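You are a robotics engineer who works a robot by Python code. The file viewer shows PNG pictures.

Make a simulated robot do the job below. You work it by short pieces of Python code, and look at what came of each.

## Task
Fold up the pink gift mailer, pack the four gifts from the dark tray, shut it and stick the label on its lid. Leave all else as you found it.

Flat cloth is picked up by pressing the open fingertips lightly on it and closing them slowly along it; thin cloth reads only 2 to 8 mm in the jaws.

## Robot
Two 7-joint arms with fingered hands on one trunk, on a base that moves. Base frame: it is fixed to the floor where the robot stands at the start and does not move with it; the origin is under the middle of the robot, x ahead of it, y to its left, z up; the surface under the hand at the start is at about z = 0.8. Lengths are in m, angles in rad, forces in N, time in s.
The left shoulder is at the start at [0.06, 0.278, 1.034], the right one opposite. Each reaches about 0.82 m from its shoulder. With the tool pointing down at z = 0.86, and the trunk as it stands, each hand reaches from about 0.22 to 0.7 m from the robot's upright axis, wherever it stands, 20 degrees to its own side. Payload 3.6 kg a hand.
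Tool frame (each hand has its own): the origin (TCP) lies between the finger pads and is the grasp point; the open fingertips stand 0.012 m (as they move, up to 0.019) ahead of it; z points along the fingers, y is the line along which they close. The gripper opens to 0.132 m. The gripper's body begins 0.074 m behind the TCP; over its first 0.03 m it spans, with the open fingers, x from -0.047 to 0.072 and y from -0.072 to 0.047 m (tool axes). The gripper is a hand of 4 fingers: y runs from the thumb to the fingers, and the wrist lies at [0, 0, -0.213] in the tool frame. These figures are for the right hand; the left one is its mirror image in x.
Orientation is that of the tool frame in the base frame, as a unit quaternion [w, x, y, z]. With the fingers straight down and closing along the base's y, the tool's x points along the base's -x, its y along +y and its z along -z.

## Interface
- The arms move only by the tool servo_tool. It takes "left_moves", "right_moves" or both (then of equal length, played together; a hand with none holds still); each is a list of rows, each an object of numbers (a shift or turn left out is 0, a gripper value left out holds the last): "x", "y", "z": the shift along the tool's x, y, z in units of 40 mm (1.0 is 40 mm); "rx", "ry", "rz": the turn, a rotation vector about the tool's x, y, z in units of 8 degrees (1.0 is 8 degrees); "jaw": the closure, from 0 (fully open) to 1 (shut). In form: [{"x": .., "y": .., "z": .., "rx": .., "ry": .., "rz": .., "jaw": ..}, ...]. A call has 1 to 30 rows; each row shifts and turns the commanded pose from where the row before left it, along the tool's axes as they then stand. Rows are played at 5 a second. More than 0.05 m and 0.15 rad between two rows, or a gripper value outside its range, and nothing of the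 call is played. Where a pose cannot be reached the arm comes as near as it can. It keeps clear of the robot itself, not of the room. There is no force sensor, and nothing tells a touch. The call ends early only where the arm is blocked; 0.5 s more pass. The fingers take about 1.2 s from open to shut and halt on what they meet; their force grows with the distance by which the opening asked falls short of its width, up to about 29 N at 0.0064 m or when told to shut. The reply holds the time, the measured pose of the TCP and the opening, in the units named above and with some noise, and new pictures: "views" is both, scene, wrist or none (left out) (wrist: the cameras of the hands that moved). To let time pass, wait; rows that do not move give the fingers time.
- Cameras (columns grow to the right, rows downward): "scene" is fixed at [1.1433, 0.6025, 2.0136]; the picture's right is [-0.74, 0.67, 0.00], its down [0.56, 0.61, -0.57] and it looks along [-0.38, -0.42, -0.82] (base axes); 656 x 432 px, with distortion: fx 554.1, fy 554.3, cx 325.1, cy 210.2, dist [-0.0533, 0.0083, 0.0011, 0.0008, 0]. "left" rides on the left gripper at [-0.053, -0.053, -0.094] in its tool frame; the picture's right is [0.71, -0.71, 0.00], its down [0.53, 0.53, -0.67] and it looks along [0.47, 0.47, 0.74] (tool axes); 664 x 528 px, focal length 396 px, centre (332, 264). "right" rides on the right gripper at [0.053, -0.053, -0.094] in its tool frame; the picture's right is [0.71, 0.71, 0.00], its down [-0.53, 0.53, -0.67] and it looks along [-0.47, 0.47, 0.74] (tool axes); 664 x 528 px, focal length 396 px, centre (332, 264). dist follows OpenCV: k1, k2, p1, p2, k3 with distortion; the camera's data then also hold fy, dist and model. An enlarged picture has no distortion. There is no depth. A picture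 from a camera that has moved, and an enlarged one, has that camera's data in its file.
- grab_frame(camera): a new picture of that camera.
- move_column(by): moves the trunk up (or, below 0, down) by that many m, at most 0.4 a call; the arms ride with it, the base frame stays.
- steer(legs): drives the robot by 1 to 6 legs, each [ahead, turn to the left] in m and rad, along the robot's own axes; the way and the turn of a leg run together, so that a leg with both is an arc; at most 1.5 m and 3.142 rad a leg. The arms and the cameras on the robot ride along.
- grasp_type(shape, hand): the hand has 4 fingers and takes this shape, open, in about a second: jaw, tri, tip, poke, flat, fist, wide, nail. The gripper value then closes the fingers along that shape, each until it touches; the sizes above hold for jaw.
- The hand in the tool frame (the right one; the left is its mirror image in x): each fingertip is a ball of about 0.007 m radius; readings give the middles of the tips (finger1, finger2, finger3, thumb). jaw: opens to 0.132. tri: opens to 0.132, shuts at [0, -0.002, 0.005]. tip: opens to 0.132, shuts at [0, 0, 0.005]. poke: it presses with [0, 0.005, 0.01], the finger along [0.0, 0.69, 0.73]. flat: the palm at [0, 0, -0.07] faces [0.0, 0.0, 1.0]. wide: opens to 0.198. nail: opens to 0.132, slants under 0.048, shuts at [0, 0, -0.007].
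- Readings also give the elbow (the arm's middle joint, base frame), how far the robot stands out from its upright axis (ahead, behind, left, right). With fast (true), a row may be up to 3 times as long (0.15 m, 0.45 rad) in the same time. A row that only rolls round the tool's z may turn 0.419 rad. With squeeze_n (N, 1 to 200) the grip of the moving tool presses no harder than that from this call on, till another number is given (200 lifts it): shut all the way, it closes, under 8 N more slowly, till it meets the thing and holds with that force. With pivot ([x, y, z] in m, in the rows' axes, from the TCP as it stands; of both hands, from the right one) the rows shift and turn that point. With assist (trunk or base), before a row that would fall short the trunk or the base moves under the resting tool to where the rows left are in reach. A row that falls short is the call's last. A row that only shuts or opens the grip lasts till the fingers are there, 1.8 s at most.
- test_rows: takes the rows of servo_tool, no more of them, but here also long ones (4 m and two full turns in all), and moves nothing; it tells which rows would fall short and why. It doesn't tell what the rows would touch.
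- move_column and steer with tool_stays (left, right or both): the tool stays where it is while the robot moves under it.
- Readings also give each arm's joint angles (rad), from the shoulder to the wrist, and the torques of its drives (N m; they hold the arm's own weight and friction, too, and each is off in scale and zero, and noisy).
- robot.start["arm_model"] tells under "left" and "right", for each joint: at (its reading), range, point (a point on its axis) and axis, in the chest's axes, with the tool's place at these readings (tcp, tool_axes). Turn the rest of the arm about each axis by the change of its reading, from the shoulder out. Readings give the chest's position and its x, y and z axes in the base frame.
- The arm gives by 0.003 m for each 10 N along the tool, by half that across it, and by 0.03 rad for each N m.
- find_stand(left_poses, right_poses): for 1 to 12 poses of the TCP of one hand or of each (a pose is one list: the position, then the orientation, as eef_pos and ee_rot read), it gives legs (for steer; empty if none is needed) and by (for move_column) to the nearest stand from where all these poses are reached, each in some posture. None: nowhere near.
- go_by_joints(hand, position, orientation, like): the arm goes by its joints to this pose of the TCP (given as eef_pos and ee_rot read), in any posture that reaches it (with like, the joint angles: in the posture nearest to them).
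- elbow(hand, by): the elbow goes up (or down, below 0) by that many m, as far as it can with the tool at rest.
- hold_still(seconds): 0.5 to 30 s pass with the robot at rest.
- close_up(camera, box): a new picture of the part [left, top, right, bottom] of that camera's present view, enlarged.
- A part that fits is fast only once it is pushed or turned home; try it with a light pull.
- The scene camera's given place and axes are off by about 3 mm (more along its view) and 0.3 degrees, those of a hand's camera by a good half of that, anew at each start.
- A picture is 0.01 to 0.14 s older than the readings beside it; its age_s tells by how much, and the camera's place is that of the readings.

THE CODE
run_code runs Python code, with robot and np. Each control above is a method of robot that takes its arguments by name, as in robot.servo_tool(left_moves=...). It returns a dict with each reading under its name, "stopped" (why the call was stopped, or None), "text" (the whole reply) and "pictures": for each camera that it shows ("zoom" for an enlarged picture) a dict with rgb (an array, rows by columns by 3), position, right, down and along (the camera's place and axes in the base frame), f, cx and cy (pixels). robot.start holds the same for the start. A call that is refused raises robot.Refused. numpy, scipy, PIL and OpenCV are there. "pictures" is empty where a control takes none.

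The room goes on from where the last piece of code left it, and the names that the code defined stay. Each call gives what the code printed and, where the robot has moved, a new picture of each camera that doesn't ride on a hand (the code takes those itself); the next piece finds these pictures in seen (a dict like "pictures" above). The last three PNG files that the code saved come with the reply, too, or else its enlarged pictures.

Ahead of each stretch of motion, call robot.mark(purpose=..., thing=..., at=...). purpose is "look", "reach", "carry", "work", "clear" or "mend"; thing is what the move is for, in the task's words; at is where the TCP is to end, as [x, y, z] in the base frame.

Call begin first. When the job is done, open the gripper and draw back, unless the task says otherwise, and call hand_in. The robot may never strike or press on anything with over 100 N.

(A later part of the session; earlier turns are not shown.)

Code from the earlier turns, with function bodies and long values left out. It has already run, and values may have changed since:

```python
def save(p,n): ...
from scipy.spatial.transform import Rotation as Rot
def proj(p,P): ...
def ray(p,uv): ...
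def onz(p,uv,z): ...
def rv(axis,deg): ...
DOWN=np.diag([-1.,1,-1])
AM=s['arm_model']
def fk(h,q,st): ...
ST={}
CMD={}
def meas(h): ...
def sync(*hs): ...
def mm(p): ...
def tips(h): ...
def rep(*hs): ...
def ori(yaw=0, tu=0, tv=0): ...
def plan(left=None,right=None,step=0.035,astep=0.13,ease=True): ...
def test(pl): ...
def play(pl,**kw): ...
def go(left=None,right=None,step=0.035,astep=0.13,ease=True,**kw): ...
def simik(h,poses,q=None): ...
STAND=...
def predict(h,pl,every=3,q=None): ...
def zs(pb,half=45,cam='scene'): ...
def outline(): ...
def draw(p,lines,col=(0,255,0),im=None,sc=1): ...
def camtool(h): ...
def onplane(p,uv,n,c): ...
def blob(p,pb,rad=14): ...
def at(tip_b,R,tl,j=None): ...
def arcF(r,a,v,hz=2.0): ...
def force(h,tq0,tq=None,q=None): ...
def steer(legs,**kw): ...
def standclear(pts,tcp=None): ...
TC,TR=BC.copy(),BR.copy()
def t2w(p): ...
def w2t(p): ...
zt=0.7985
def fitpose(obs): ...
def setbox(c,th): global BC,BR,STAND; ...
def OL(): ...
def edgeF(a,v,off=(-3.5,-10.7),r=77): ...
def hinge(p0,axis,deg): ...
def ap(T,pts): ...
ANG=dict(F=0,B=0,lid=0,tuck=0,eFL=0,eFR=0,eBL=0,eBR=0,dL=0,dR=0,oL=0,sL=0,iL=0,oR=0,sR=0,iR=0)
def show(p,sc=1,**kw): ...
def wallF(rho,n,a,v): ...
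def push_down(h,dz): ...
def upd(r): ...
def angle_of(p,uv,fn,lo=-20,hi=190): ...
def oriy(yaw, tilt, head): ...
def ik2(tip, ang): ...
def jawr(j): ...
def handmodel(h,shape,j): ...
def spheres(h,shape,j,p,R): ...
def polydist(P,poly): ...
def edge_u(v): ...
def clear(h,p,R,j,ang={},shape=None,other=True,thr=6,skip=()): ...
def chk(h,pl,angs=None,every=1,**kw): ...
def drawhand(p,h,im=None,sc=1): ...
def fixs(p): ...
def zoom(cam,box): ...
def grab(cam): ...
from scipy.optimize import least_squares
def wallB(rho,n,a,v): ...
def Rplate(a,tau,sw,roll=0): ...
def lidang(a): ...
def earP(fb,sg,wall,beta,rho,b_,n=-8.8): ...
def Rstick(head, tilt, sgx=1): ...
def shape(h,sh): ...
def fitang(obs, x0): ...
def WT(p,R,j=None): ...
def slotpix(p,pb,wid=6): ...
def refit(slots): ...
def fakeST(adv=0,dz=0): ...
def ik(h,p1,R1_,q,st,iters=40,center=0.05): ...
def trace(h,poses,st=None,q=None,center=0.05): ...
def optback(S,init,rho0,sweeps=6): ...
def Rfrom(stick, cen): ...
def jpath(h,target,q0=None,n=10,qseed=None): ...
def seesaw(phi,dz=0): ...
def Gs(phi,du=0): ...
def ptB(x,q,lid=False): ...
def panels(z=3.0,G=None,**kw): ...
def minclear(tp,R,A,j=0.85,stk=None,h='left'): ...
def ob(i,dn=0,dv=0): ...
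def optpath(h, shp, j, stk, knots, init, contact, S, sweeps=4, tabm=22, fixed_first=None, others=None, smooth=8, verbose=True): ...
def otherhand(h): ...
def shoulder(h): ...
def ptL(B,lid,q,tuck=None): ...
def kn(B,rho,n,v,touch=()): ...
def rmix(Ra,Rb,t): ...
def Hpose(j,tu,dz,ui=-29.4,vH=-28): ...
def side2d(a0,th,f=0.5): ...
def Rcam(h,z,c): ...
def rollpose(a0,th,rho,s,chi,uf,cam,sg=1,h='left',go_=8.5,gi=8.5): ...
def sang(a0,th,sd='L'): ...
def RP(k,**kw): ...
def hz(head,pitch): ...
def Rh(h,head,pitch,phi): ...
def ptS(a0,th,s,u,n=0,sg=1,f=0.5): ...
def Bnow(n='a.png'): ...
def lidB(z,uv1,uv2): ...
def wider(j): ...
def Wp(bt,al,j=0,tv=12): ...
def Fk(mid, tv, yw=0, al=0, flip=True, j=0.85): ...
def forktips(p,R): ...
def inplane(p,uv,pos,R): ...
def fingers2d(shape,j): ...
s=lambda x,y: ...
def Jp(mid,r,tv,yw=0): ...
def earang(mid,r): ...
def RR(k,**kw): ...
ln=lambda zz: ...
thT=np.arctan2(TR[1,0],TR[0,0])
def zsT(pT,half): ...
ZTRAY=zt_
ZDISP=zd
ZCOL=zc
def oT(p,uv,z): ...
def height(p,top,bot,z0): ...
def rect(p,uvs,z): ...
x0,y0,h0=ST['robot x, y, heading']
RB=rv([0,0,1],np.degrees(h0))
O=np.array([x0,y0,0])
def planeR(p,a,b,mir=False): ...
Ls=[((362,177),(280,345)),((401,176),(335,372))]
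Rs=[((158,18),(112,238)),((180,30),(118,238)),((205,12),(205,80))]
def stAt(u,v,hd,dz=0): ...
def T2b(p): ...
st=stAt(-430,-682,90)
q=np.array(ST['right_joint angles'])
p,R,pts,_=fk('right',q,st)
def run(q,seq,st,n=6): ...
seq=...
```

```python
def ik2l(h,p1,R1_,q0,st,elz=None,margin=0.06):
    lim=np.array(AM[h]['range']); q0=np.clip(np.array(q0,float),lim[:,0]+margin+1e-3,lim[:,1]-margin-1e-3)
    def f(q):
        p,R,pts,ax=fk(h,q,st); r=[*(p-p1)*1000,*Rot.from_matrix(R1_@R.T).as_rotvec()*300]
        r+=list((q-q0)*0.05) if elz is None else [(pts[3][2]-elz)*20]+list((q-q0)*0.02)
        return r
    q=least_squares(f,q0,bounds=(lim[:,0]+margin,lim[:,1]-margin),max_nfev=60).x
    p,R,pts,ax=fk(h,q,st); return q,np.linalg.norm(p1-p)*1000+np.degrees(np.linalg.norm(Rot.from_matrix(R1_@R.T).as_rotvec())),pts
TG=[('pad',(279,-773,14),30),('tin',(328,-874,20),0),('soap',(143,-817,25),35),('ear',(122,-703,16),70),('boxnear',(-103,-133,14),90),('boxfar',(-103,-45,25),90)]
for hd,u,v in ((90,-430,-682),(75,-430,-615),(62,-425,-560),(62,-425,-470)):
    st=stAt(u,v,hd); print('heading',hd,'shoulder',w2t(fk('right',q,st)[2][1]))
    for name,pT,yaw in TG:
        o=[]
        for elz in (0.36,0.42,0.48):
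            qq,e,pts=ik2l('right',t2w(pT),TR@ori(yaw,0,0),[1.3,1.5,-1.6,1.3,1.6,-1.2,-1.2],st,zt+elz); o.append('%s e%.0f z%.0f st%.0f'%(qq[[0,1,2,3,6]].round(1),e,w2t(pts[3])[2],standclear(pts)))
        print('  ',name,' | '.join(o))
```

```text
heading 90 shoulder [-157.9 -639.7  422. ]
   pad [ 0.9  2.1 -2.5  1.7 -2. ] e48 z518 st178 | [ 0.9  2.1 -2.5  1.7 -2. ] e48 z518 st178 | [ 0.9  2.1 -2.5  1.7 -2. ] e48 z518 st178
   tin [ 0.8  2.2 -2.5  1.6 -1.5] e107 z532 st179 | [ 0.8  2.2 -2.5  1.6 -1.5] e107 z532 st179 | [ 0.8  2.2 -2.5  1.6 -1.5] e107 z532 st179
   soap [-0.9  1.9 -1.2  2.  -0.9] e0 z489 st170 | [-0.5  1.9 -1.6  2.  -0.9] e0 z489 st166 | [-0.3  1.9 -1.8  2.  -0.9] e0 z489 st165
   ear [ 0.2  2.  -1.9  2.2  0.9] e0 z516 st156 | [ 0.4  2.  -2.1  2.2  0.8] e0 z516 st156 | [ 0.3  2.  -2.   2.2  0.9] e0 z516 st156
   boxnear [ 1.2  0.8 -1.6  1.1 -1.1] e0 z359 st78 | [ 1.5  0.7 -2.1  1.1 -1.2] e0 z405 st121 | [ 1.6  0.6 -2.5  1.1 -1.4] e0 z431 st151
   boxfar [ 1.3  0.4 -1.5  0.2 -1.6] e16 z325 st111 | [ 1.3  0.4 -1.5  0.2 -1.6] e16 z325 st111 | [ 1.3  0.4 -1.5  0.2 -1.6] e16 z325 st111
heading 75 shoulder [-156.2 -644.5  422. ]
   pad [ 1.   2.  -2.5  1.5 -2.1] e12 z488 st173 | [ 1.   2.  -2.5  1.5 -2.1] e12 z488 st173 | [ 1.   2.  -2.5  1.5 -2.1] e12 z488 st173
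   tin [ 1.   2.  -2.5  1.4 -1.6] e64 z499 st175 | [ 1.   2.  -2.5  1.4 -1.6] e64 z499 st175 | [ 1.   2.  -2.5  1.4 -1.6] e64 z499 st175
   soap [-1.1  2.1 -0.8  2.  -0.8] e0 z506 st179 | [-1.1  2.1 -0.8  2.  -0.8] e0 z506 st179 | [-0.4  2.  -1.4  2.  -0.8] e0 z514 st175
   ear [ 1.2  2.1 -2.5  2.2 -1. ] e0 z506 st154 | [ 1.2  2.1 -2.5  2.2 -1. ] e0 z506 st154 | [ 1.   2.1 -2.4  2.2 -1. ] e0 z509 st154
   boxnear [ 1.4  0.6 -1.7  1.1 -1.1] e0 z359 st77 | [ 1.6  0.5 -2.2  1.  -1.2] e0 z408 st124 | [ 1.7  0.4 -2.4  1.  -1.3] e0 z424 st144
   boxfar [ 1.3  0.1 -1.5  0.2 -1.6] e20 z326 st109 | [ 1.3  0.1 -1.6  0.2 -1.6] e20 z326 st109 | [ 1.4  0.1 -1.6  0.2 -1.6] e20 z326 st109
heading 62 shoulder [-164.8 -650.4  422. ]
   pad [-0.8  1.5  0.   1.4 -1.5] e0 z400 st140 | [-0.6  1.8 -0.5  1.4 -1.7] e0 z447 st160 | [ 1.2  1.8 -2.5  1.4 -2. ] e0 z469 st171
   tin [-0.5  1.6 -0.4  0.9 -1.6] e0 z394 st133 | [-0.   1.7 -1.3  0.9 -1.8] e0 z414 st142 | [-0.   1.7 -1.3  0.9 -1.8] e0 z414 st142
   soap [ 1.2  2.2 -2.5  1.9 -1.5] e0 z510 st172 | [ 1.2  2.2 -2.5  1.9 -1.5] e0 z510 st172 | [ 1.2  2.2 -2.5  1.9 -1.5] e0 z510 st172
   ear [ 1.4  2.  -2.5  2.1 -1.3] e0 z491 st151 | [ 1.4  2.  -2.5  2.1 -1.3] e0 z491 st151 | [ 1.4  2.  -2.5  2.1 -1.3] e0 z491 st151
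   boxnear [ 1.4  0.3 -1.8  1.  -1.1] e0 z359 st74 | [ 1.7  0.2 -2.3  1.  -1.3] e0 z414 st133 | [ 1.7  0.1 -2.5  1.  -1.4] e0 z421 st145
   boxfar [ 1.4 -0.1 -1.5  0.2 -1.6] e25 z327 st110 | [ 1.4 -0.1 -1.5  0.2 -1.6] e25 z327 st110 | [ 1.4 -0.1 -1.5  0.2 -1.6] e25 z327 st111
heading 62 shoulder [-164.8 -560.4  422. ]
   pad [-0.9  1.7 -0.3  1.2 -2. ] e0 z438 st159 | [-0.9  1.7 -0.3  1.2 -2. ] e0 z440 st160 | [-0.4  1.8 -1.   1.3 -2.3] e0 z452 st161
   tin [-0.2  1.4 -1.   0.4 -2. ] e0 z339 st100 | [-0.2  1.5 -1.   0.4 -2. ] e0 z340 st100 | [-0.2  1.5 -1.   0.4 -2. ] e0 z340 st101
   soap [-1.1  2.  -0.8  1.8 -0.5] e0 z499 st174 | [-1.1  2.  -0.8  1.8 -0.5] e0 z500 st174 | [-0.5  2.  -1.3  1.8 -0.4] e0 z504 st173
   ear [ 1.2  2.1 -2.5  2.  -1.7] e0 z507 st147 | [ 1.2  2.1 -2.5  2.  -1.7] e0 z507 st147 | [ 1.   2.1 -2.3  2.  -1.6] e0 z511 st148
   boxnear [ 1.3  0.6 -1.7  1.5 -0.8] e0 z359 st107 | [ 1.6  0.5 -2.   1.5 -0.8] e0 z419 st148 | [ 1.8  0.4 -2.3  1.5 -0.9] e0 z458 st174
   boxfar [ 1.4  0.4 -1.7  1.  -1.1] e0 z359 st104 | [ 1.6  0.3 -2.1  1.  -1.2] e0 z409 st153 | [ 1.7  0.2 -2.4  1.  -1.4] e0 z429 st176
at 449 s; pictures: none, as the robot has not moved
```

```python
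def Tp(h): p,R=meas(h); return w2t(p)+[0,0,1],TR.T@R
def WT0(p,R,j=None): return (t2w(np.array(p,float)+[0,0,-1]),TR@R,j)
sync()
pl=plan(right=[WT0((-118,-222,240),ori(38,0,0),0.1),WT0((-112,-240,318),ori(30,8,0),0.1)],left=[WT0((-232,60,172),ori(135,0,0),0.3)],step=0.035); test(pl); predict('right',pl,3); predict('left',pl,3)
q=simik('right',pl['right'])[-1][0]
def stc(pts,tcp=None): return standclear(pts,tcp)
def run2(q,seq,st,n=6,h='right'):
    p,R,_,_=fk(h,q,st)
    for name,pT,R1T in seq:
        p1,R1_=t2w(pT),TR@R1T; worst=1e9
        for t in np.linspace(0,1,n+1)[1:]:
            q,e,pts=ik2l(h,p+(p1-p)*t,rmix(R,R1_,t),q,st,margin=0.02); worst=min(worst,stc(pts))
        p,R=p1,R1_; print(' ',name,q.round(2),'err %.0f'%e,'elbow',w2t(pts[3]).round(),'stand %.0f'%worst)
    return q
s1=stAt(-425,-590,42); s2=stAt(-425,-590,72); print('hand after drive',w2t(fk('right',q,s1)[0]),(TR.T@fk('right',q,s1)[1]).round(2)[:,1])
q=run2(q,[('over',(120,-600,290),ori(50,8,0)),('above',(279,-773,120),ori(30)),('pad',(279,-773,15),ori(30)),('up',(265,-750,130),ori(32)),('high',(120,-600,318),ori(45,8,0))],s1)
print('hand after turn',w2t(fk('right',q,s2)[0]))
q=run2(q,[('cross',(-70,-220,315),ori(85,0,8)),('over',(-105,-135,170),ori(90)),('box',(-103,-133,15),ori(90)),('over',(-105,-135,170),ori(90)),('cross',(-70,-230,315),ori(85,0,8))],s2)
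print('hand after turn back',w2t(fk('right',q,s1)[0]))
q=run2(q,[('over',(100,-600,300),ori(60,8,0)),('above',(125,-700,150),ori(69)),('ear',(122,-703,15),ori(69)),('soap',(143,-817,25),ori(35)),('tin',(328,-874,20),ori(45))],s1)
```

```text
left 7 rows: every row is in reach
right 7 rows: every row is in reach
0 [ -13. -122.  166.] elbow [-100. -370.  496.] q [ 1.72  0.88 -1.75  1.94  1.71 -1.14 -0.99] err 0 stand 189
3 [ -14. -136.  257.] elbow [-130. -393.  546.] q [ 1.87  1.01 -1.68  1.99  1.86 -1.26 -0.93] err 0 stand 254
6 [  -9. -150.  318.] elbow [-158. -409.  576.] q [ 1.99  1.11 -1.64  2.03  1.88 -1.32 -0.83] err 0 stand 306
6 [  -9. -150.  318.] elbow [-158. -409.  576.] q [ 1.99  1.11 -1.64  2.03  1.88 -1.32 -0.83] err 0 stand 306
0 [-27. 124. 154.] elbow [-84. 371. 506.] q [ 1.8   0.66 -1.82  1.87  1.76 -1.05 -0.9 ] err 0 stand 409
3 [-88. 139. 164.] elbow [-95. 387. 527.] q [ 1.86  0.73 -1.84  2.13  1.68 -1.01 -0.7 ] err 0 stand 445
6 [-129.  150.  172.] elbow [-102.  393.  540.] q [ 1.9   0.77 -1.85  2.3   1.63 -1.   -0.55] err 0 stand 472
6 [-129.  150.  172.] elbow [-102.  393.  540.] q [ 1.9   0.77 -1.85  2.3   1.63 -1.   -0.55] err 0 stand 472
hand after drive [   1.8 -450.1  317. ] [-0.94  0.32 -0.07]
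  over [ 1.91  1.57 -1.78  2.09  1.77 -1.39 -0.89] err 0 elbow [  52. -884.  542.] stand 223
  above [ 1.41  1.59 -1.95  1.4   1.97 -1.02 -1.44] err 0 elbow [  64. -905.  474.] stand 196
  pad [ 1.18  1.4  -1.96  1.23  2.06 -0.8  -1.5 ] err 0 elbow [  85. -872.  418.] stand 161
  up [ 1.46  1.6  -1.94  1.49  1.92 -1.04 -1.37] err 0 elbow [  63. -905.  480.] stand 169
  high [ 1.93  1.58 -1.72  2.06  1.82 -1.46 -0.82] err 0 elbow [  49. -886.  547.] stand 206
hand after turn [  52.  -326.2  318. ]
  cross [ 1.91  1.16 -1.65  1.86  1.89 -1.32 -0.78] err 0 elbow [  90. -489.  557.] stand 198
  over [ 1.66  0.72 -1.71  1.37  1.85 -1.24 -0.98] err 0 elbow [  24. -380.  469.] stand 183
  box [ 1.41  0.53 -1.79  1.13  1.73 -1.03 -1.04] err 0 elbow [  -2. -363.  372.] stand 91
  over [ 1.64  0.72 -1.67  1.37  1.82 -1.27 -0.98] err 0 elbow [  26. -380.  463.] stand 108
  cross [ 1.87  1.19 -1.59  1.9   1.87 -1.34 -0.76] err 0 elbow [  97. -495.  550.] stand 186
hand after turn back [  62.4 -455.7  315. ]
  over [ 1.84  1.58 -1.65  2.15  1.78 -1.45 -1.  ] err 0 elbow [  52. -888.  537.] stand 220
  above [ 1.51  1.75 -1.86  2.11  1.63 -1.08 -1.44] err 0 elbow [  36. -941.  496.] stand 184
  ear [ 1.24  1.5  -1.97  1.95  1.4  -0.75 -1.3 ] err 0 elbow [  75. -892.  442.] stand 148
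  soap [ 1.17  1.75 -2.01  1.9   1.55 -0.65 -1.11] err 0 elbow [  33. -956.  467.] stand 149
  tin [ 0.93  1.36 -1.73  0.78  2.26 -0.98 -2.22] err 0 elbow [  78. -886.  378.] stand 144
at 449 s; pictures: scene
```

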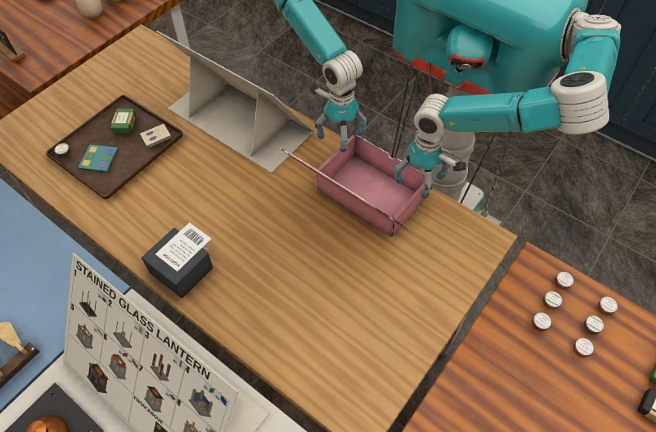

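```python
def robT(): x,y,h=ST['robot x, y, heading']; p=w2t([x,y,zt]); return p[0],p[1],round(np.degrees(h-thT),1)
robot.mark(purpose='reach',thing='gifts on the dark tray',at=list(map(float,t2w((5,-450,317)))))
r=play(pl)
u,v,hd=robT(); du,dv=-425-u,-590-v; hrev=np.degrees(np.arctan2(-dv,-du)); print(u,v,hd,hrev,np.hypot(du,dv))
r=steer([[0,float(np.radians(hrev-hd))],[-float(np.hypot(du,dv))/1000,0]]); print(robT(),r['stopped']); print(Tp('right')[0],Tp('left')[0])
```

```text
-524.3 -61.7 0.5 100.64519077906418 537.5512812746333
(np.float64(-397.3), np.float64(-591.2), np.float64(98.3)) None
[-271.9 -159.1  316.9] [-555.8 -315.5  172.3]
at 459 s; pictures: scene
```

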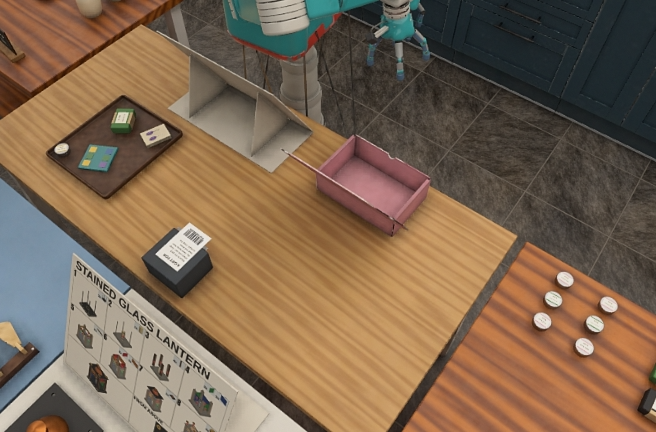

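```python
zc2=zoom('scene',[240,30,400,160]); save(zc2,'a.png')
print(r['text'][-330:])
save(grab('right'),'b.png'); save(grab('left'),'c.png')
```

```text
73, -0.07, 0.0, 0.02]
right_elbow: [0.5891, -0.1329, 1.3698]
trunk travel left (down, up): [-0.47, 0.206]
robot x, y, heading: [0.2439, -0.5141, 1.882]
stands out: [0.478, 0.255, 0.436, 0.516]
chest position: [0.2438, -0.5098, 1.1927]
chest axes: [[-0.3081, 0.9512, -0.0174], [-0.9513, -0.3082, 0.0003], [-0.0051, 0.0167, 0.9998]]
at 459 s; pictures: a.png, b.png, c.png
```

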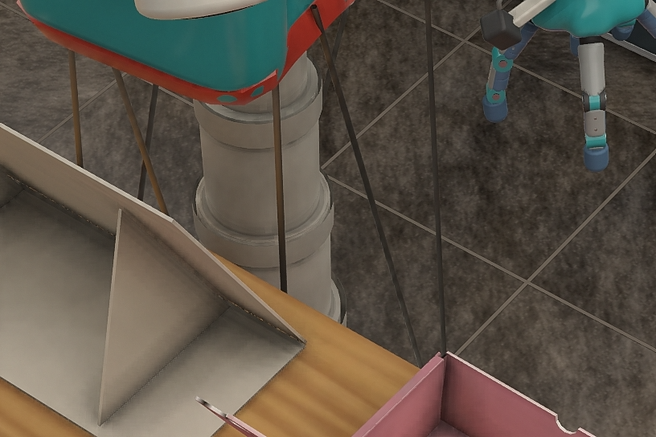

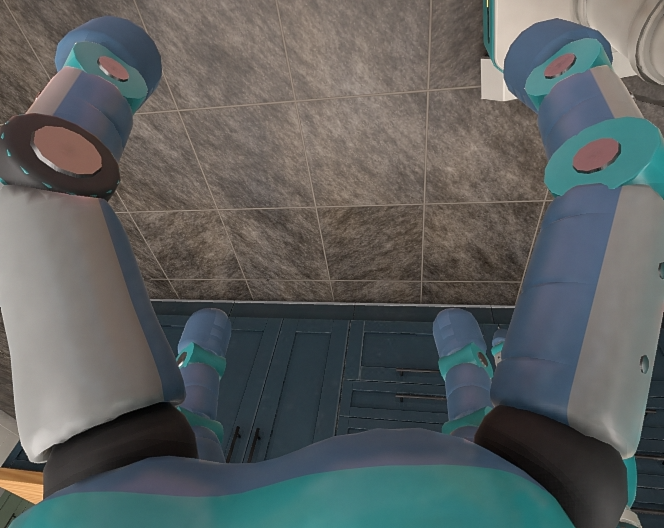

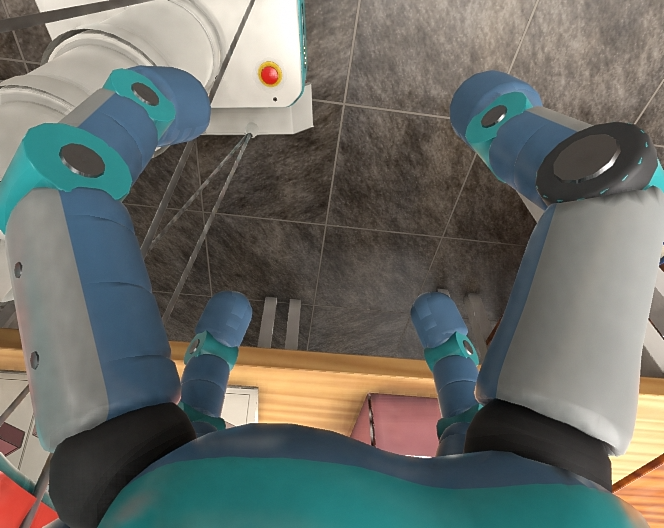

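```python
PLc=grab('left'); x0,y0,h0=ST['robot x, y, heading']; RB=rv([0,0,1],np.degrees(h0)); O=np.array([x0,y0,0])
Sc={'A':((72,52),(80,165)),'B':((116,70),(168,215)),'D':((276,90),(284,292)),'E':((315,8),(418,365))}
Lc={'1':((249,136),(165,320)),'2':((247,136),(152,243)),'3':((193,143),(148,245)),'4':((251,0),(211,98))}
for a,la in Sc.items():
    for b,lb in Lc.items():
        n1,d1=planeR(zc2,*la); n2,d2=planeR(PLc,*lb)
        print(a,b,[ (np.linalg.solve(np.array([n1,n2,[0,0,1]]),[d1,d2,zz])*1000).round().tolist() for zz in (0.2,0.78,1.0)])
e=[oT(zc2,uv,0) for uv in ((288,292),(420,368))]; print('edge',e)
```

```text
A 1 [[5.0, -363.0, 200.0], [11.0, -310.0, 780.0], [14.0, -290.0, 1000.0]]
A 2 [[-28.0, -319.0, 200.0], [-57.0, -220.0, 780.0], [-68.0, -182.0, 1000.0]]
A 3 [[-67.0, -269.0, 200.0], [-25.0, -262.0, 780.0], [-9.0, -260.0, 1000.0]]
A 4 [[-66.0, -269.0, 200.0], [-20.0, -269.0, 780.0], [-2.0, -269.0, 1000.0]]
B 1 [[133.0, -145.0, 200.0], [64.0, -222.0, 780.0], [37.0, -251.0, 1000.0]]
B 2 [[141.0, -153.0, 200.0], [0.0, -163.0, 780.0], [-53.0, -167.0, 1000.0]]
B 3 [[60.0, -77.0, 200.0], [26.0, -186.0, 780.0], [12.0, -228.0, 1000.0]]
B 4 [[57.0, -75.0, 200.0], [30.0, -191.0, 780.0], [20.0, -235.0, 1000.0]]
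D 1 [[124.0, -160.0, 200.0], [112.0, -141.0, 780.0], [107.0, -133.0, 1000.0]]
D 2 [[128.0, -165.0, 200.0], [77.0, -87.0, 780.0], [58.0, -57.0, 1000.0]]
D 3 [[66.0, -68.0, 200.0], [84.0, -98.0, 780.0], [91.0, -109.0, 1000.0]]
D 4 [[64.0, -64.0, 200.0], [87.0, -101.0, 780.0], [96.0, -116.0, 1000.0]]
E 1 [[245.0, 45.0, 200.0], [162.0, -56.0, 780.0], [130.0, -94.0, 1000.0]]
E 2 [[289.0, -6.0, 200.0], [137.0, -28.0, 780.0], [80.0, -36.0, 1000.0]]
E 3 [[187.0, 113.0, 200.0], [134.0, -24.0, 780.0], [114.0, -75.0, 1000.0]]
E 4 [[180.0, 120.0, 200.0], [135.0, -25.0, 780.0], [118.0, -80.0, 1000.0]]
edge [array([-218.2, -407.1,    0. ]), array([-218.7, -258.4,    0. ])]
at 459 s; pictures: none, as the robot has not moved
```

```python
def gapcheck(leg):
    u,v,h=robT(); L,dh=leg[0]*1000,leg[1]; h=np.radians(h); g=[]
    for t in np.linspace(0,1,21):
        ht=h+dh*t; rho=L/dh if abs(dh)>1e-6 else 0
        ut=u+(rho*(np.sin(ht)-np.sin(h)) if rho else L*t*np.cos(h)); vt=v+(-rho*(np.cos(ht)-np.cos(h)) if rho else L*t*np.sin(h))
        g.append(-218-5-max(ut+x*np.cos(ht)-y*np.sin(ht) for x,y in ((112,-141),(0,-163),(-110,-141),(112,141),(0,163))))
    return round(min(g),1),(round(ut),round(vt),round(np.degrees(ht),1))
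leg=[-0.125,float(np.radians(41-98.3))]; print(gapcheck(leg))
r=steer([leg]); print(robT(),r['stopped']); print(Tp('right')[0],Tp('left')[0],ST['right_joint angles'])
```

```text
(np.float64(9.4), (-439, -704, np.float64(41.0)))
(np.float64(-463.7), np.float64(-675.1), np.float64(41.5)) None
[ -28.7 -544.3  319.5] [-316.2 -392.3  171.7] [1.998, 1.124, -1.625, 2.039, 1.895, -1.337, -0.833]
at 462 s; pictures: scene
```

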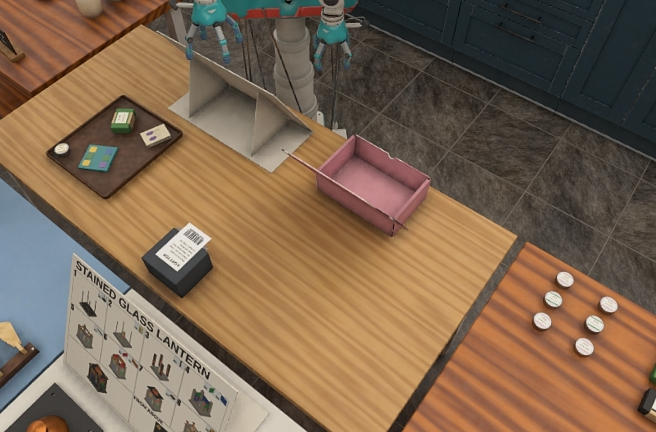

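```python
S=grab('scene'); save(S,'s.png')
print(ST.keys())
print(robT()); rep('left','right')
```

```text
dict_keys(['stopped', 'text', 'time', 'left_eef_pos', 'left_ee_rot', 'left_finger_gap', 'left_shape', 'left_fingertips', 'left_joint angles', 'left_joint torques', 'left_elbow', 'right_eef_pos', 'right_ee_rot', 'right_finger_gap', 'right_shape', 'right_fingertips', 'right_joint angles', 'right_joint torques', 'right_elbow', 'trunk travel left (down, up)', 'robot x, y, heading', 'stands out', 'chest position', 'chest axes', 'arm_model', "left joints allow a turn about the tool's z of", "right joints allow a turn about the tool's z of"])
(np.float64(-463.7), np.float64(-675.1), np.float64(41.5))
t 461.8 stopped None
left [-213.2 -302.3  171.7] z [ 0.  0. -1.] y [-0.07 -1.   -0.  ] gap 0.0924  err [ 6.9 -0.9 -0.3] rot 0.1 elbow [-358. -101.  538.]
   q [1.915, 0.784, -1.827, 2.302, 1.655, -1.012, -0.572] tq [9.26, 3.79, 4.42, -0.84, 0.03, 0.03, 0.07]
   tips [[-265.4, -298.5, 167.1], [-216.8, -355.6, 164.9], [-160.6, -306.4, 167.1], [-209.4, -250.6, 166.0]]
right [  74.3 -454.3  319.5] z [ 0.11  0.09 -0.99] y [-0.94  0.33 -0.07] gap 0.1188  err [ 7.  -5.2  1.5] rot 0.3 elbow [ 130. -750.  573.]
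   q [1.998, 1.124, -1.625, 2.039, 1.895, -1.337, -0.833] tq [8.24, 0.97, 6.28, -2.05, -0.23, 0.14, 0.07]
   tips [[54.3, -516.0, 305.7], [12.9, -432.0, 309.1], [95.7, -391.7, 323.0], [137.6, -475.7, 318.0]]
at 462 s; pictures: s.png
```

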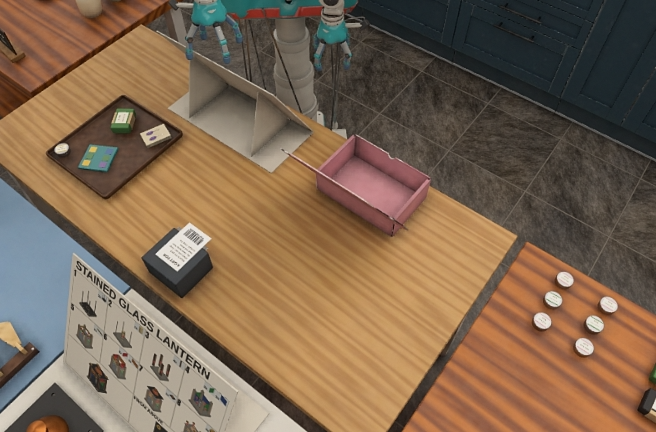

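```python
print(DOWN, ANG)
Z=zoom('scene',[40,85,190,205]); save(Z,'z.png')
```

```text
[[-1.  0.  0.]
 [ 0.  1.  0.]
 [ 0.  0. -1.]] {'F': 83, 'B': 84, 'lid': -25, 'tuck': 0, 'eFL': 90, 'eFR': 90, 'eBL': 90, 'eBR': 90, 'dL': 0, 'dR': 0, 'oL': 90, 'sL': 90.0, 'iL': 90.0, 'oR': 90, 'sR': 90.0, 'iR': 90.0}
at 462 s; pictures: z.png
```

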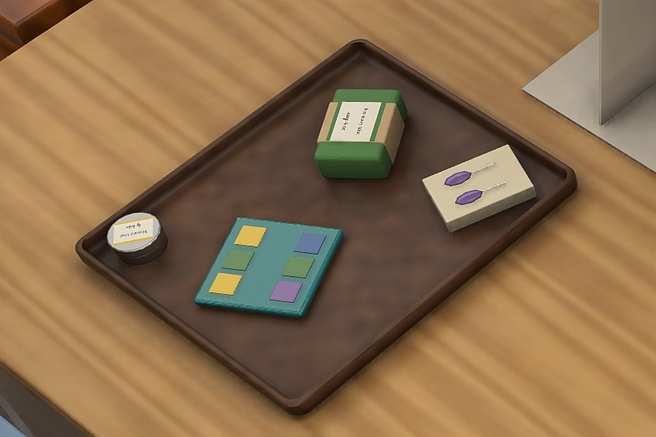

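```python
print(np.array(AM['right']['range']).round(2)); print(ST['trunk travel left (down, up)'], ST['stands out'])
q0=np.array(ST['right_joint angles'])
def best(pT,RT,st,h='right',seeds=None):
    out=[]
    for s in seeds or [q0,[1.2,1.0,-1.6,1.2,1.6,-1.0,0],[2.0,1.3,-1.0,1.0,1.2,-1.3,0],[0.5,0.8,-1.2,1.0,1.6,-1.0,0]]:
        q,e,pts=ik2l(h,t2w(pT),TR@RT,s,st,margin=0.05)
        out.append((round(e,1),round(stc(pts)),q.round(2),w2t(pts[3]).round()))
    out.sort(key=lambda x:(x[0]>1,-x[1] if x[0]<=1 else x[0])); return out[0]
for (u,v,hd) in [(-464,-675,41.5),(-425,-600,55),(-425,-600,62),(-425,-620,70)]:
    st=stAt(u,v,hd); print((u,v,hd))
    for nm,p,yaws in [('pad',(279,-773,10),(30,120)),('ear',(122,-703,10),(69,159)),('soap',(143,-817,15),(35,125)),('tin',(328,-874,12),(45,135)),('box',(-103,-133,12),(90,180))]:
        for y in yaws: print('  ',nm,y,best(p,ori(y),st))
```

```text
[[-1.15  2.97]
 [-0.4   2.57]
 [-2.57  2.57]
 [ 0.03  2.51]
 [-2.86  2.86]
 [-2.01  2.01]
 [-3.    3.  ]]
[-0.47, 0.206] [0.478, 0.26, 0.435, 0.517]
(-464, -675, 41.5)
   pad 30 (np.float64(0.0), 163, array([ 1.04,  1.16, -1.51,  0.95,  1.82, -1.07, -1.42]), array([  61., -910.,  356.]))
   pad 120 (np.float64(2.6), 160, array([ 0.87,  1.14, -1.15,  0.98,  1.57, -1.19, -2.95]), array([  53., -924.,  329.]))
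   ear 69 (np.float64(0.0), 144, array([ 1.28,  1.26, -1.86,  1.71,  1.55, -0.86, -1.34]), array([  64., -914.,  412.]))
   ear 159 (np.float64(0.0), 145, array([ 1.33,  1.25, -1.94,  1.71,  1.57, -0.82, -2.91]), array([  65., -908.,  419.]))
   soap 35 (np.float64(0.0), 178, array([ 1.3 ,  1.5 , -2.03,  1.76,  1.63, -0.73, -1.01]), array([  41., -983.,  442.]))
   soap 125 (np.float64(0.0), 178, array([ 1.18,  1.52, -1.87,  1.76,  1.59, -0.78, -2.58]), array([  37., -993.,  431.]))
   tin 45 (np.float64(0.0), 140, array([ 0.99,  1.06, -1.58,  0.4 ,  2.12, -1.16, -2.2 ]), array([  58., -892.,  327.]))
   tin 135 (np.float64(62.8), 206, array([ 0.96,  1.38, -1.54,  1.25,  1.57, -0.9 , -2.95]), array([  46., -974.,  384.]))
   box 90 (np.float64(123.5), 94, array([ 1.47, -0.29, -1.55,  0.19,  1.67, -1.06, -1.65]), array([-186., -558.,  327.]))
   box 180 (np.float64(123.7), 93, array([ 1.56, -0.33, -2.52,  0.17,  2.73, -0.99,  2.95]), array([-185., -559.,  324.]))
(-425, -600, 55)
   pad 30 (np.float64(0.0), 157, array([ 1.02,  1.72, -1.99,  1.47,  2.1 , -0.64, -1.49]), array([ 114., -855.,  446.]))
   pad 120 (np.float64(0.0), 146, array([ 0.2 ,  1.7 , -0.97,  1.46,  1.87, -0.81, -2.95]), array([  99., -892.,  416.]))
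   ear 69 (np.float64(0.0), 154, array([ 1.2 ,  1.78, -2.13,  2.12,  1.22, -0.62, -1.13]), array([ 107., -863.,  464.]))
   ear 159 (np.float64(0.0), 154, array([ 1.11,  1.79, -2.03,  2.13,  1.23, -0.63, -2.71]), array([ 106., -866.,  461.]))
   soap 35 (np.float64(0.0), 177, array([ 1.08,  2.  , -2.2 ,  2.02,  1.47, -0.45, -1.04]), array([  66., -916.,  489.]))
   soap 125 (np.float64(0.0), 177, array([ 1.01,  1.99, -2.13,  2.02,  1.47, -0.44, -2.61]), array([  67., -914.,  490.]))
   tin 45 (np.float64(0.0), 148, array([ 0.98,  1.64, -2.24,  1.06,  2.76, -0.71, -2.44]), array([ 120., -846.,  424.]))
   tin 135 (np.float64(57.2), 156, array([-0.23,  1.75, -0.66,  1.52,  1.59, -0.66, -2.95]), array([  82., -917.,  428.]))
   box 90 (np.float64(15.2), 80, array([ 1.41, -0.16, -1.56,  0.19,  1.7 , -1.22, -1.58]), array([-136., -427.,  316.]))
   box 180 (np.float64(15.2), 103, array([ 1.37, -0.33,  1.17,  0.19, -1.  , -1.29,  2.94]), array([-136., -427.,  315.]))
(-425, -600, 62)
   pad 30 (np.float64(0.0), 161, array([ 1.03,  1.84, -2.18,  1.51,  2.3 , -0.51, -1.66]), array([ 126., -820.,  464.]))
   pad 120 (np.float64(0.0), 142, array([-0.69,  1.59, -0.05,  1.48,  1.76, -0.86, -2.95]), array([  92., -897.,  406.]))
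   ear 69 (np.float64(0.0), 155, array([ 1.25,  1.92, -2.33,  2.17,  1.12, -0.52, -1.07]), array([ 113., -837.,  480.]))
   ear 159 (np.float64(0.0), 155, array([ 1.03,  1.93, -2.11,  2.18,  1.13, -0.52, -2.64]), array([ 113., -837.,  479.]))
   soap 35 (np.float64(0.0), 176, array([ 1.2 ,  2.14, -2.47,  2.02,  1.47, -0.35, -1.11]), array([  71., -889.,  499.]))
   soap 125 (np.float64(0.0), 175, array([ 0.87,  2.08, -2.19,  2.04,  1.51, -0.27, -2.65]), array([  83., -870.,  506.]))
   tin 45 (np.float64(0.0), 144, array([ 0.35,  1.76, -1.68,  1.1 ,  2.81, -0.7 , -2.5 ]), array([ 126., -834.,  428.]))
   tin 135 (np.float64(0.0), 146, array([ 0.62,  1.75, -2.02,  1.1 , -0.2 ,  0.68, -1.01]), array([ 131., -822.,  430.]))
   box 90 (np.float64(0.0), 52, array([ 1.38,  0.13, -1.58,  0.6 ,  1.66, -1.21, -1.34]), array([ -69., -403.,  324.]))
   box 180 (np.float64(0.0), 84, array([ 1.1 , -0.28,  0.41,  0.59, -0.35, -1.55,  2.94]), array([-150., -417.,  259.]))
(-425, -620, 70)
   pad 30 (np.float64(0.0), 163, array([ 1.09,  1.92, -2.43,  1.54,  2.58, -0.42, -1.89]), array([ 140., -786.,  476.]))
   pad 120 (np.float64(0.0), 157, array([-0.09,  1.93, -1.25,  1.57, -0.52,  0.42, -0.3 ]), array([ 139., -790.,  476.]))
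   ear 69 (np.float64(0.0), 157, array([ 0.2 ,  2.  , -1.45,  2.22,  0.97, -0.35, -0.81]), array([ 132., -788.,  499.]))
   ear 159 (np.float64(0.0), 157, array([ 0.24,  2.  , -1.49,  2.22,  0.97, -0.35, -2.38]), array([ 132., -789.,  499.]))
   soap 35 (np.float64(0.0), 171, array([ 0.87,  2.13, -2.39,  2.05,  1.5 , -0.11, -1.05]), array([ 104., -832.,  514.]))
   soap 125 (np.float64(0.0), 171, array([ 0.87,  2.13, -2.38,  2.05,  1.5 , -0.11, -2.62]), array([ 104., -831.,  514.]))
   tin 45 (np.float64(0.0), 148, array([-0.77,  1.73, -0.61,  1.12,  2.81, -0.68, -2.5 ]), array([ 130., -835.,  432.]))
   tin 135 (np.float64(0.0), 144, array([ 0.36,  1.79, -2.02,  1.14,  0.18,  0.66, -1.27]), array([ 149., -786.,  434.]))
   box 90 (np.float64(0.0), 50, array([ 1.34,  0.36, -1.59,  0.83,  1.64, -1.18, -1.19]), array([ -31., -392.,  333.]))
   box 180 (np.float64(0.0), 103, array([ 1.04, -0.33,  0.74,  0.82, -0.63, -1.6 ,  2.8 ]), array([-182., -411.,  240.]))
at 462 s; pictures: none, as the robot has not moved
```

```python
sync('right')
pl=plan(right=[WT0((120,-610,295),ori(52),0.15),WT0((240,-735,190),ori(36),0.2),WT0((279,-773,105),ori(30),0.2)])
def predT(h,pl,every=3,q=None,st=None):
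    global ST
    old=ST
    if st is not None: ST=st
    try:
        o=simik(h,pl[h],q)
        for i in list(range(0,len(o),every))+[len(o)-1]:
            q_,pts,e=o[i]; print(i,w2t(pl[h][i][0]).round(),'elbow',w2t(pts[3]).round(),'q',q_.round(2),'err %.0f'%(e*1000),'stand %.0f'%standclear(pts), 'tcp-stand %.0f'%np.linalg.norm(STAND-mm(pl[h][i][0]),axis=1).min())
    finally: ST=old
    return o[-1][0]
predT('right',pl); test(pl)
```

```text
0 [ -14. -551.  316.] elbow [  31. -848.  566.] q [ 1.98  1.15 -1.64  2.01  1.9  -1.35 -0.86] err 0 stand 252 tcp-stand 54
3 [  73. -589.  302.] elbow [  40. -882.  545.] q [ 1.89  1.26 -1.7   1.82  1.93 -1.4  -1.  ] err 0 stand 247 tcp-stand 109
6 [ 146. -638.  271.] elbow [  45. -906.  524.] q [ 1.8   1.33 -1.75  1.64  1.93 -1.4  -1.11] err 0 stand 242 tcp-stand 177
9 [ 204. -697.  221.] elbow [  47. -931.  500.] q [ 1.67  1.4  -1.8   1.52  1.9  -1.3  -1.2 ] err 0 stand 238 tcp-stand 238
12 [ 254. -748.  160.] elbow [  54. -934.  470.] q [ 1.51  1.39 -1.84  1.32  1.94 -1.19 -1.31] err 0 stand 225 tcp-stand 282
15 [ 279. -773.  104.] elbow [  62. -922.  437.] q [ 1.37  1.31 -1.84  1.14  1.99 -1.1  -1.39] err 0 stand 206 tcp-stand 302
15 [ 279. -773.  104.] elbow [  62. -922.  437.] q [ 1.37  1.31 -1.84  1.14  1.99 -1.1  -1.39] err 0 stand 206 tcp-stand 302
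right 16 rows: every row is in reach
at 462 s; pictures: scene
```

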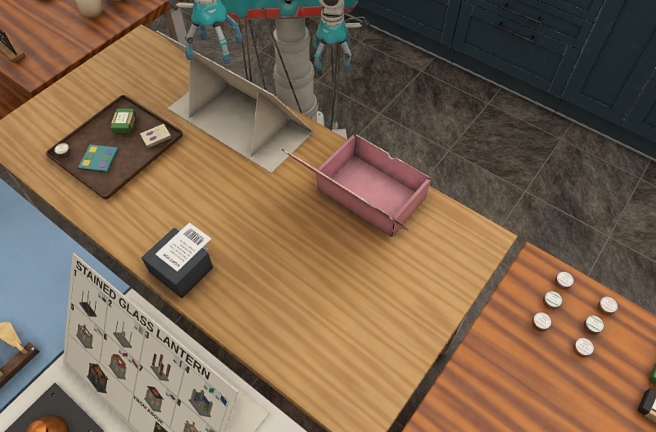

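```python
robot.mark(purpose='reach',thing='teal coaster gift on the dark tray',at=list(map(float,t2w((279,-773,9)))))
play(pl); rep('right'); print(Tp('right')[0])
G1=grab('right'); save(G1,'g1.png')
```

```text
t 465.5 stopped None
right [ 381.6 -683.1  102.7] z [-0. -0. -1.] y [-0.5   0.87  0.  ] gap 0.1057  err [-0.4 -0.1 -2.3] rot 0.2 elbow [ 162. -835.  434.]
   q [1.358, 1.318, -1.81, 1.141, 1.979, -1.11, -1.388] tq [9.84, 7.21, 5.53, -1.29, -0.14, 0.09, 0.06]
   tips [[330.5, -712.0, 97.9], [352.1, -631.5, 98.8], [434.3, -652.8, 97.8], [411.3, -735.3, 96.8]]
[ 278.6 -773.1  102.7]
at 465 s; pictures: scene, g1.png
```

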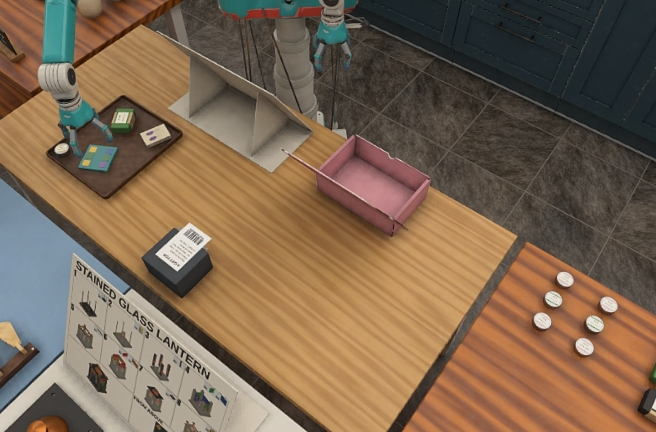

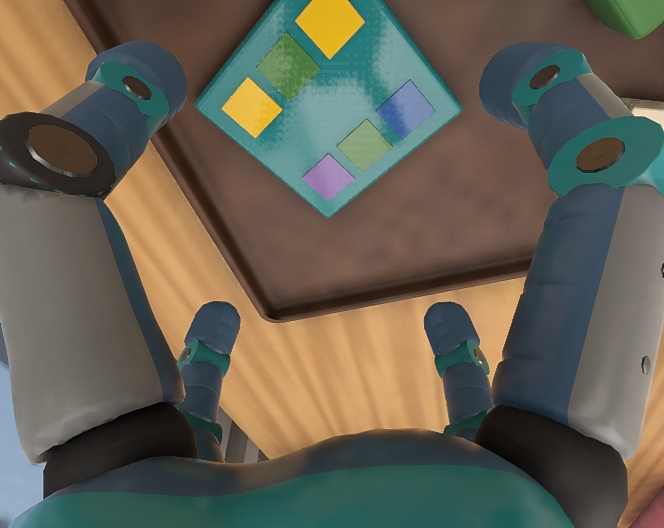

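```python
def tri(*obs):
    A=np.zeros((3,3)); b=np.zeros(3); rs=[]
    for p,uv in obs:
        d=ray(p,uv); d=d/np.linalg.norm(d); M=np.eye(3)-np.outer(d,d); A+=M; b+=M@p['position']; rs.append((M,p['position']))
    X=np.linalg.solve(A,b); return w2t(X)+[0,0,1],[round(float(np.linalg.norm(M@(X-c))*1000),1) for M,c in rs]
for z in (8,10,12):
    P=np.array([oT(G1,uv,z) for uv in [(195,106),(328,217),(462,109)]]); print(z,P[:,:2].tolist(),(P[0]+P[2])/2,np.linalg.norm(P[0]-P[1]),np.linalg.norm(P[2]-P[1]),np.degrees(np.arctan2(*(P[0]-P[1])[1::-1])),np.degrees(np.arctan2(*(P[2]-P[1])[1::-1])))
Z=zoom('scene',[72,135,122,180]); save(Z,'z.png')
```

```text
8 [[339.0, -792.7], [295.6, -715.1], [217.8, -758.2]] [ 278.4  -775.45    8.  ] 88.91186647461632 88.94071058857133 -60.782659800697395 -151.01422338497693
10 [[338.2, -793.2], [295.2, -716.5], [218.2, -759.1]] [ 278.2  -776.15   10.  ] 87.93116626088845 87.99863635307085 -60.72388454647875 -151.0465803953141
12 [[337.3, -793.7], [294.8, -717.8], [218.6, -760.0]] [ 277.95 -776.85   12.  ] 86.98884986019767 87.10499411629625 -60.75347239081444 -151.02206282150803
at 465 s; pictures: z.png
```

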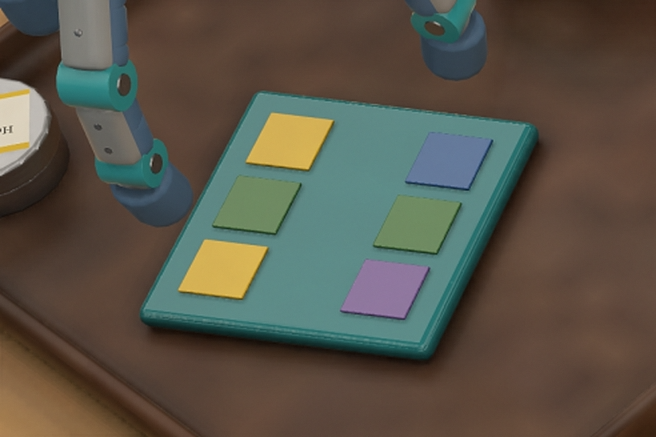

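```python
for a,b in [((329,202),(407,318)),((302,178),(341,311)),((355,178),(429,267)),((329,153),(362,261)),((221,108),(178,292)),((436,109),(492,139)),((328,214),(426,346)),((198,106),(145,311)),((459,109),(531,125))]:
    print(tri((G1,a),(Z,b)))
print(fingers2d('jaw',0.2),fingers2d('jaw',0.34))
```

```text
(array([ 292.4, -726.9,   11. ]), [0.6, 0.6])
(array([ 302.4, -744.6,   10.4]), [0.7, 0.7])
(array([ 275.6, -737.5,   10.6]), [0.9, 0.9])
(array([ 285.6, -754.8,   10.3]), [1.5, 1.5])
(array([ 327.4, -789.1,    9.3]), [0.2, 0.2])
(array([ 231.2, -762.6,   10. ]), [1.3, 1.3])
(array([ 295.2, -717.1,    7.9]), [0.2, 0.2])
(array([ 337.7, -792.3,    7.9]), [0.0, 0.0])
(array([ 220.2, -759.1,    8.6]), [1.0, 1.0])
[array([[ 37.        , -95.        ],
       [ 64.7814745 , -40.69355771],
       [ 60.80576674, -12.37123881],
       [ 59.8       ,   5.2       ]]), array([[ 37.        , -95.        ],
       [ 64.7814745 , -40.69355771],
       [ 60.80576674, -12.37123881],
       [ 59.8       ,   5.2       ]]), array([[ 37.        , -95.        ],
       [ 64.7814745 , -40.69355771],
       [ 60.80576674, -12.37123881],
       [ 59.8       ,   5.2       ]]), array([[ 37.        , -95.        ],
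       [ 64.7814745 , -40.69355771],
       [ 60.80576674, -12.37123881],
       [ 59.8       ,   5.2       ]])] [array([[ 37.        , -95.        ],
       [ 62.17983673, -39.43944005],
       [ 53.76227094, -12.10622607],
       [ 50.56      ,   5.2       ]]), array([[ 37.        , -95.        ],
       [ 62.17983673, -39.43944005],
       [ 53.76227094, -12.10622607],
       [ 50.56      ,   5.2       ]]), array([[ 37.        , -95.        ],
       [ 62.17983673, -39.43944005],
       [ 53.76227094, -12.10622607],
       [ 50.56      ,   5.2       ]]), array([[ 37.        , -95.        ],
       [ 62.17983673, -39.43944005],
       [ 53.76227094, -12.10622607],
       [ 50.56      ,   5.2       ]])]
at 465 s; pictures: none, as the robot has not moved
```

```python
go(right=[WT0((278.7,-775.6,40),ori(29.2),0.22),WT0((278.7,-775.6,24),ori(29.2),0.22)],step=0.03)
tq0=np.array(ST['right_joint torques']); print(Tp('right')[0])
go(right=[WT0((278.7,-775.6,16.5),ori(29.2),0.22)],step=0.005)
rep('right'); print(Tp('right')[0],force('right',tq0))
G=grab('right'); save(G,'g1.png'); Z=zoom('scene',[65,125,135,185]); save(Z,'z.png')
```

```text
[ 275.1 -774.2   22.1]
t 467.3 stopped None
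right [ 378.8 -684.2   17.6] z [-0.  0. -1.] y [-0.49  0.87  0.  ] gap 0.1027  err [-2.9  1.4  1.1] rot 0.3 elbow [ 166. -810.  387.]
   q [1.18, 1.176, -1.799, 0.991, 2.016, -0.969, -1.44] tq [7.42, 6.78, 3.25, -1.27, -0.09, 0.02, 0.02]
   tips [[327.4, -712.6, 12.6], [349.5, -632.8, 13.4], [429.6, -655.7, 12.5], [407.8, -734.7, 11.0]]
[ 275.8 -774.2   17.6] [ 0.2  0.3 -6.7]
at 467 s; pictures: scene, g1.png, z.png
```

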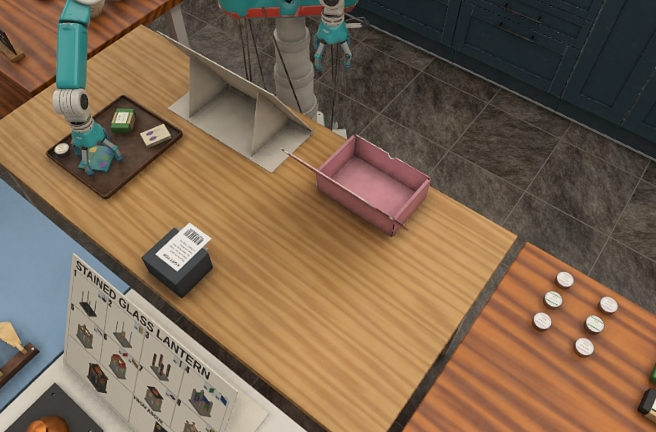

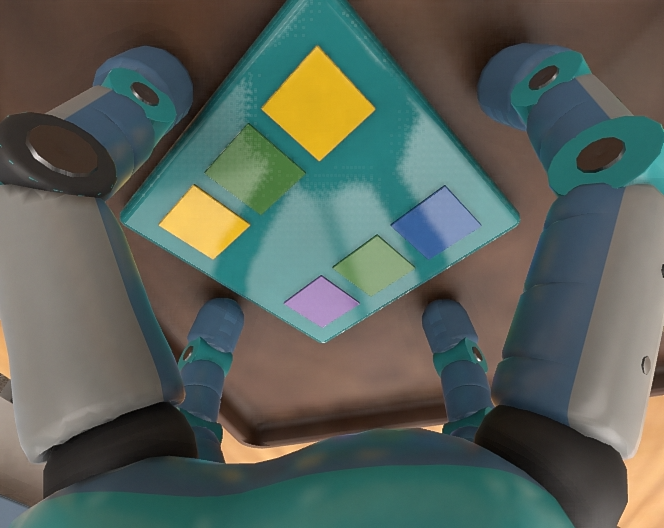

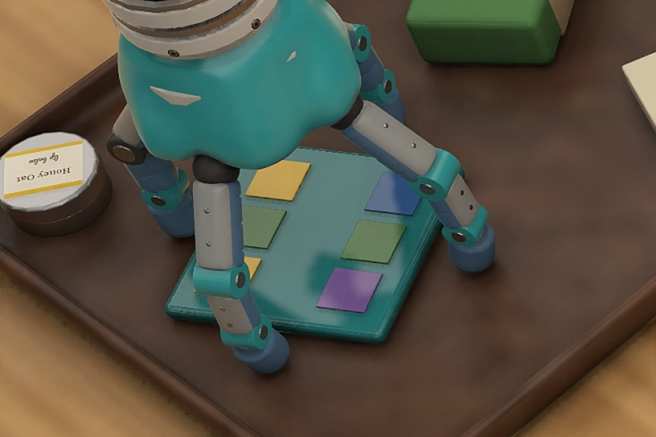

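```python
go(right=[WT0((279.5,-776,14.5),ori(29.2),0.25)],step=0.005)
print(Tp('right')[0],force('right',tq0),tips('right')[:,2])
p,R=CMD['right']; play({'right':[(p,R,1.0)]},squeeze_n=14)
rep('right'); print(Tp('right')[0],force('right',tq0), ST['right_fingertips'])
G=grab('right'); save(G,'g1.png'); Z=zoom('scene',[65,125,135,185]); save(Z,'z.png')
```

```text
[ 276.3 -773.    18.6] [  2.2  -0.2 -12.5] [13.7 13.8 13.8 12.7]
t 468.5 stopped None
right [ 379.4 -683.3   18.4] z [-0.    0.01 -1.  ] y [-0.49  0.87  0.01] gap 0.0857  err [-3.1  2.7  3.9] rot 0.5 elbow [ 169. -811.  384.]
   q [1.176, 1.175, -1.792, 0.983, 2.021, -0.972, -1.449] tq [6.23, 5.55, 1.28, -1.15, -0.41, 0.12, 0.08]
   tips [[336.0, -707.7, 13.4], [355.7, -641.5, 13.7], [420.3, -659.5, 13.7], [402.9, -725.9, 12.4]]
[ 276.4 -773.3   18.4] [  1.4  -0.2 -11.6] [[0.0498, -0.0001, 0.0049], [0.0003, 0.048, 0.0051], [-0.0473, 0.0007, 0.0048], [0.0004, -0.0487, 0.0056]]
at 469 s; pictures: scene, g1.png, z.png
```

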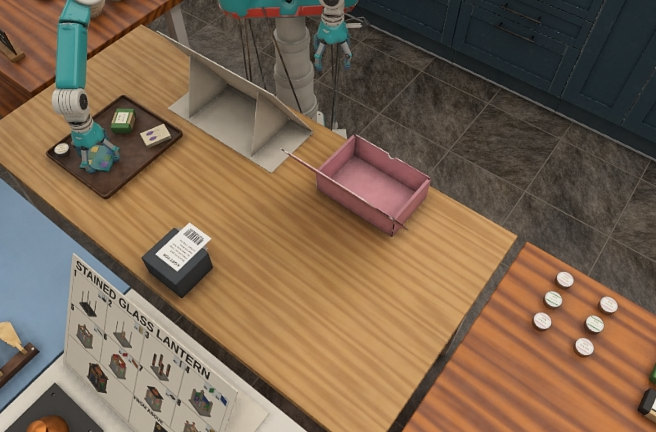

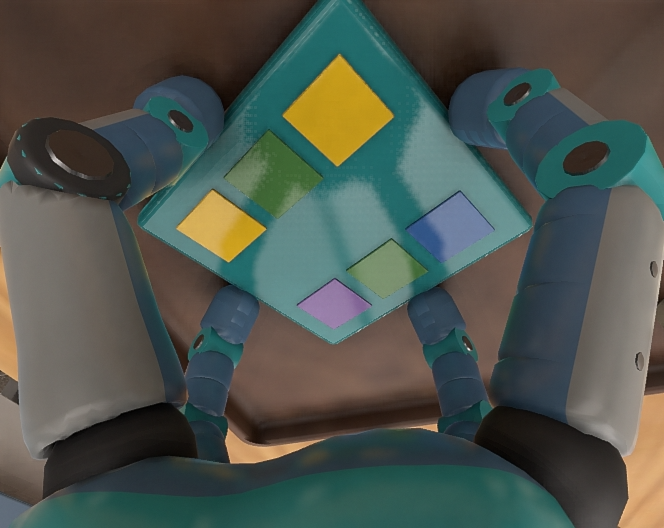

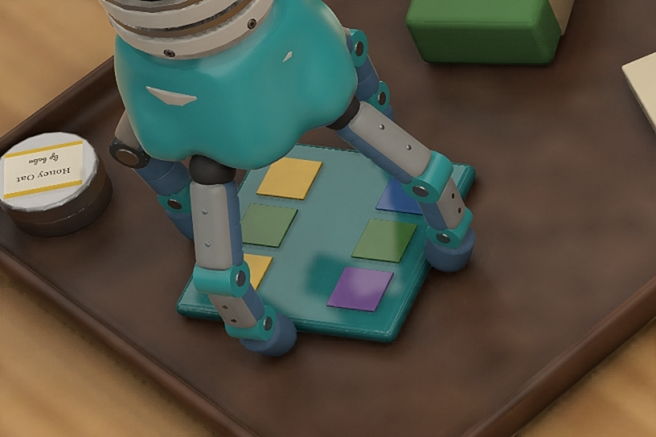

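```python
robot.mark(purpose='carry',thing='teal coaster gift into the mailer',at=list(map(float,t2w((-103,-133,17)))))
go(right=[WT0((278.5,-775,48),ori(29.2))],step=0.008)
rep('right'); print(Tp('right')[0],force('right',tq0), ST['right_fingertips'])
G=grab('right'); save(G,'g1.png'); Z=zoom('scene',[60,120,140,190]); save(Z,'z.png')
```

```text
t 470.4 stopped None
right [ 379.4 -683.6   45.4] z [-0.  0. -1.] y [-0.49  0.87  0.  ] gap 0.0856  err [-2.1  1.4 -2.6] rot 0.3 elbow [ 169. -824.  404.]
   q [1.229, 1.234, -1.791, 1.066, 1.983, -1.011, -1.401] tq [10.08, 8.95, 5.55, -1.62, -0.05, 0.0, 0.03]
   tips [[335.7, -708.4, 39.0], [355.5, -641.9, 40.4], [420.9, -659.8, 39.4], [402.9, -726.2, 39.7]]
[ 276.4 -773.6   45.4] [-0.3  0.4  1.1] [[0.0502, -0.0002, 0.0065], [0.0003, 0.048, 0.0051], [-0.0479, 0.0003, 0.0059], [0.0004, -0.0487, 0.0056]]
at 470 s; pictures: scene, g1.png, z.png
```

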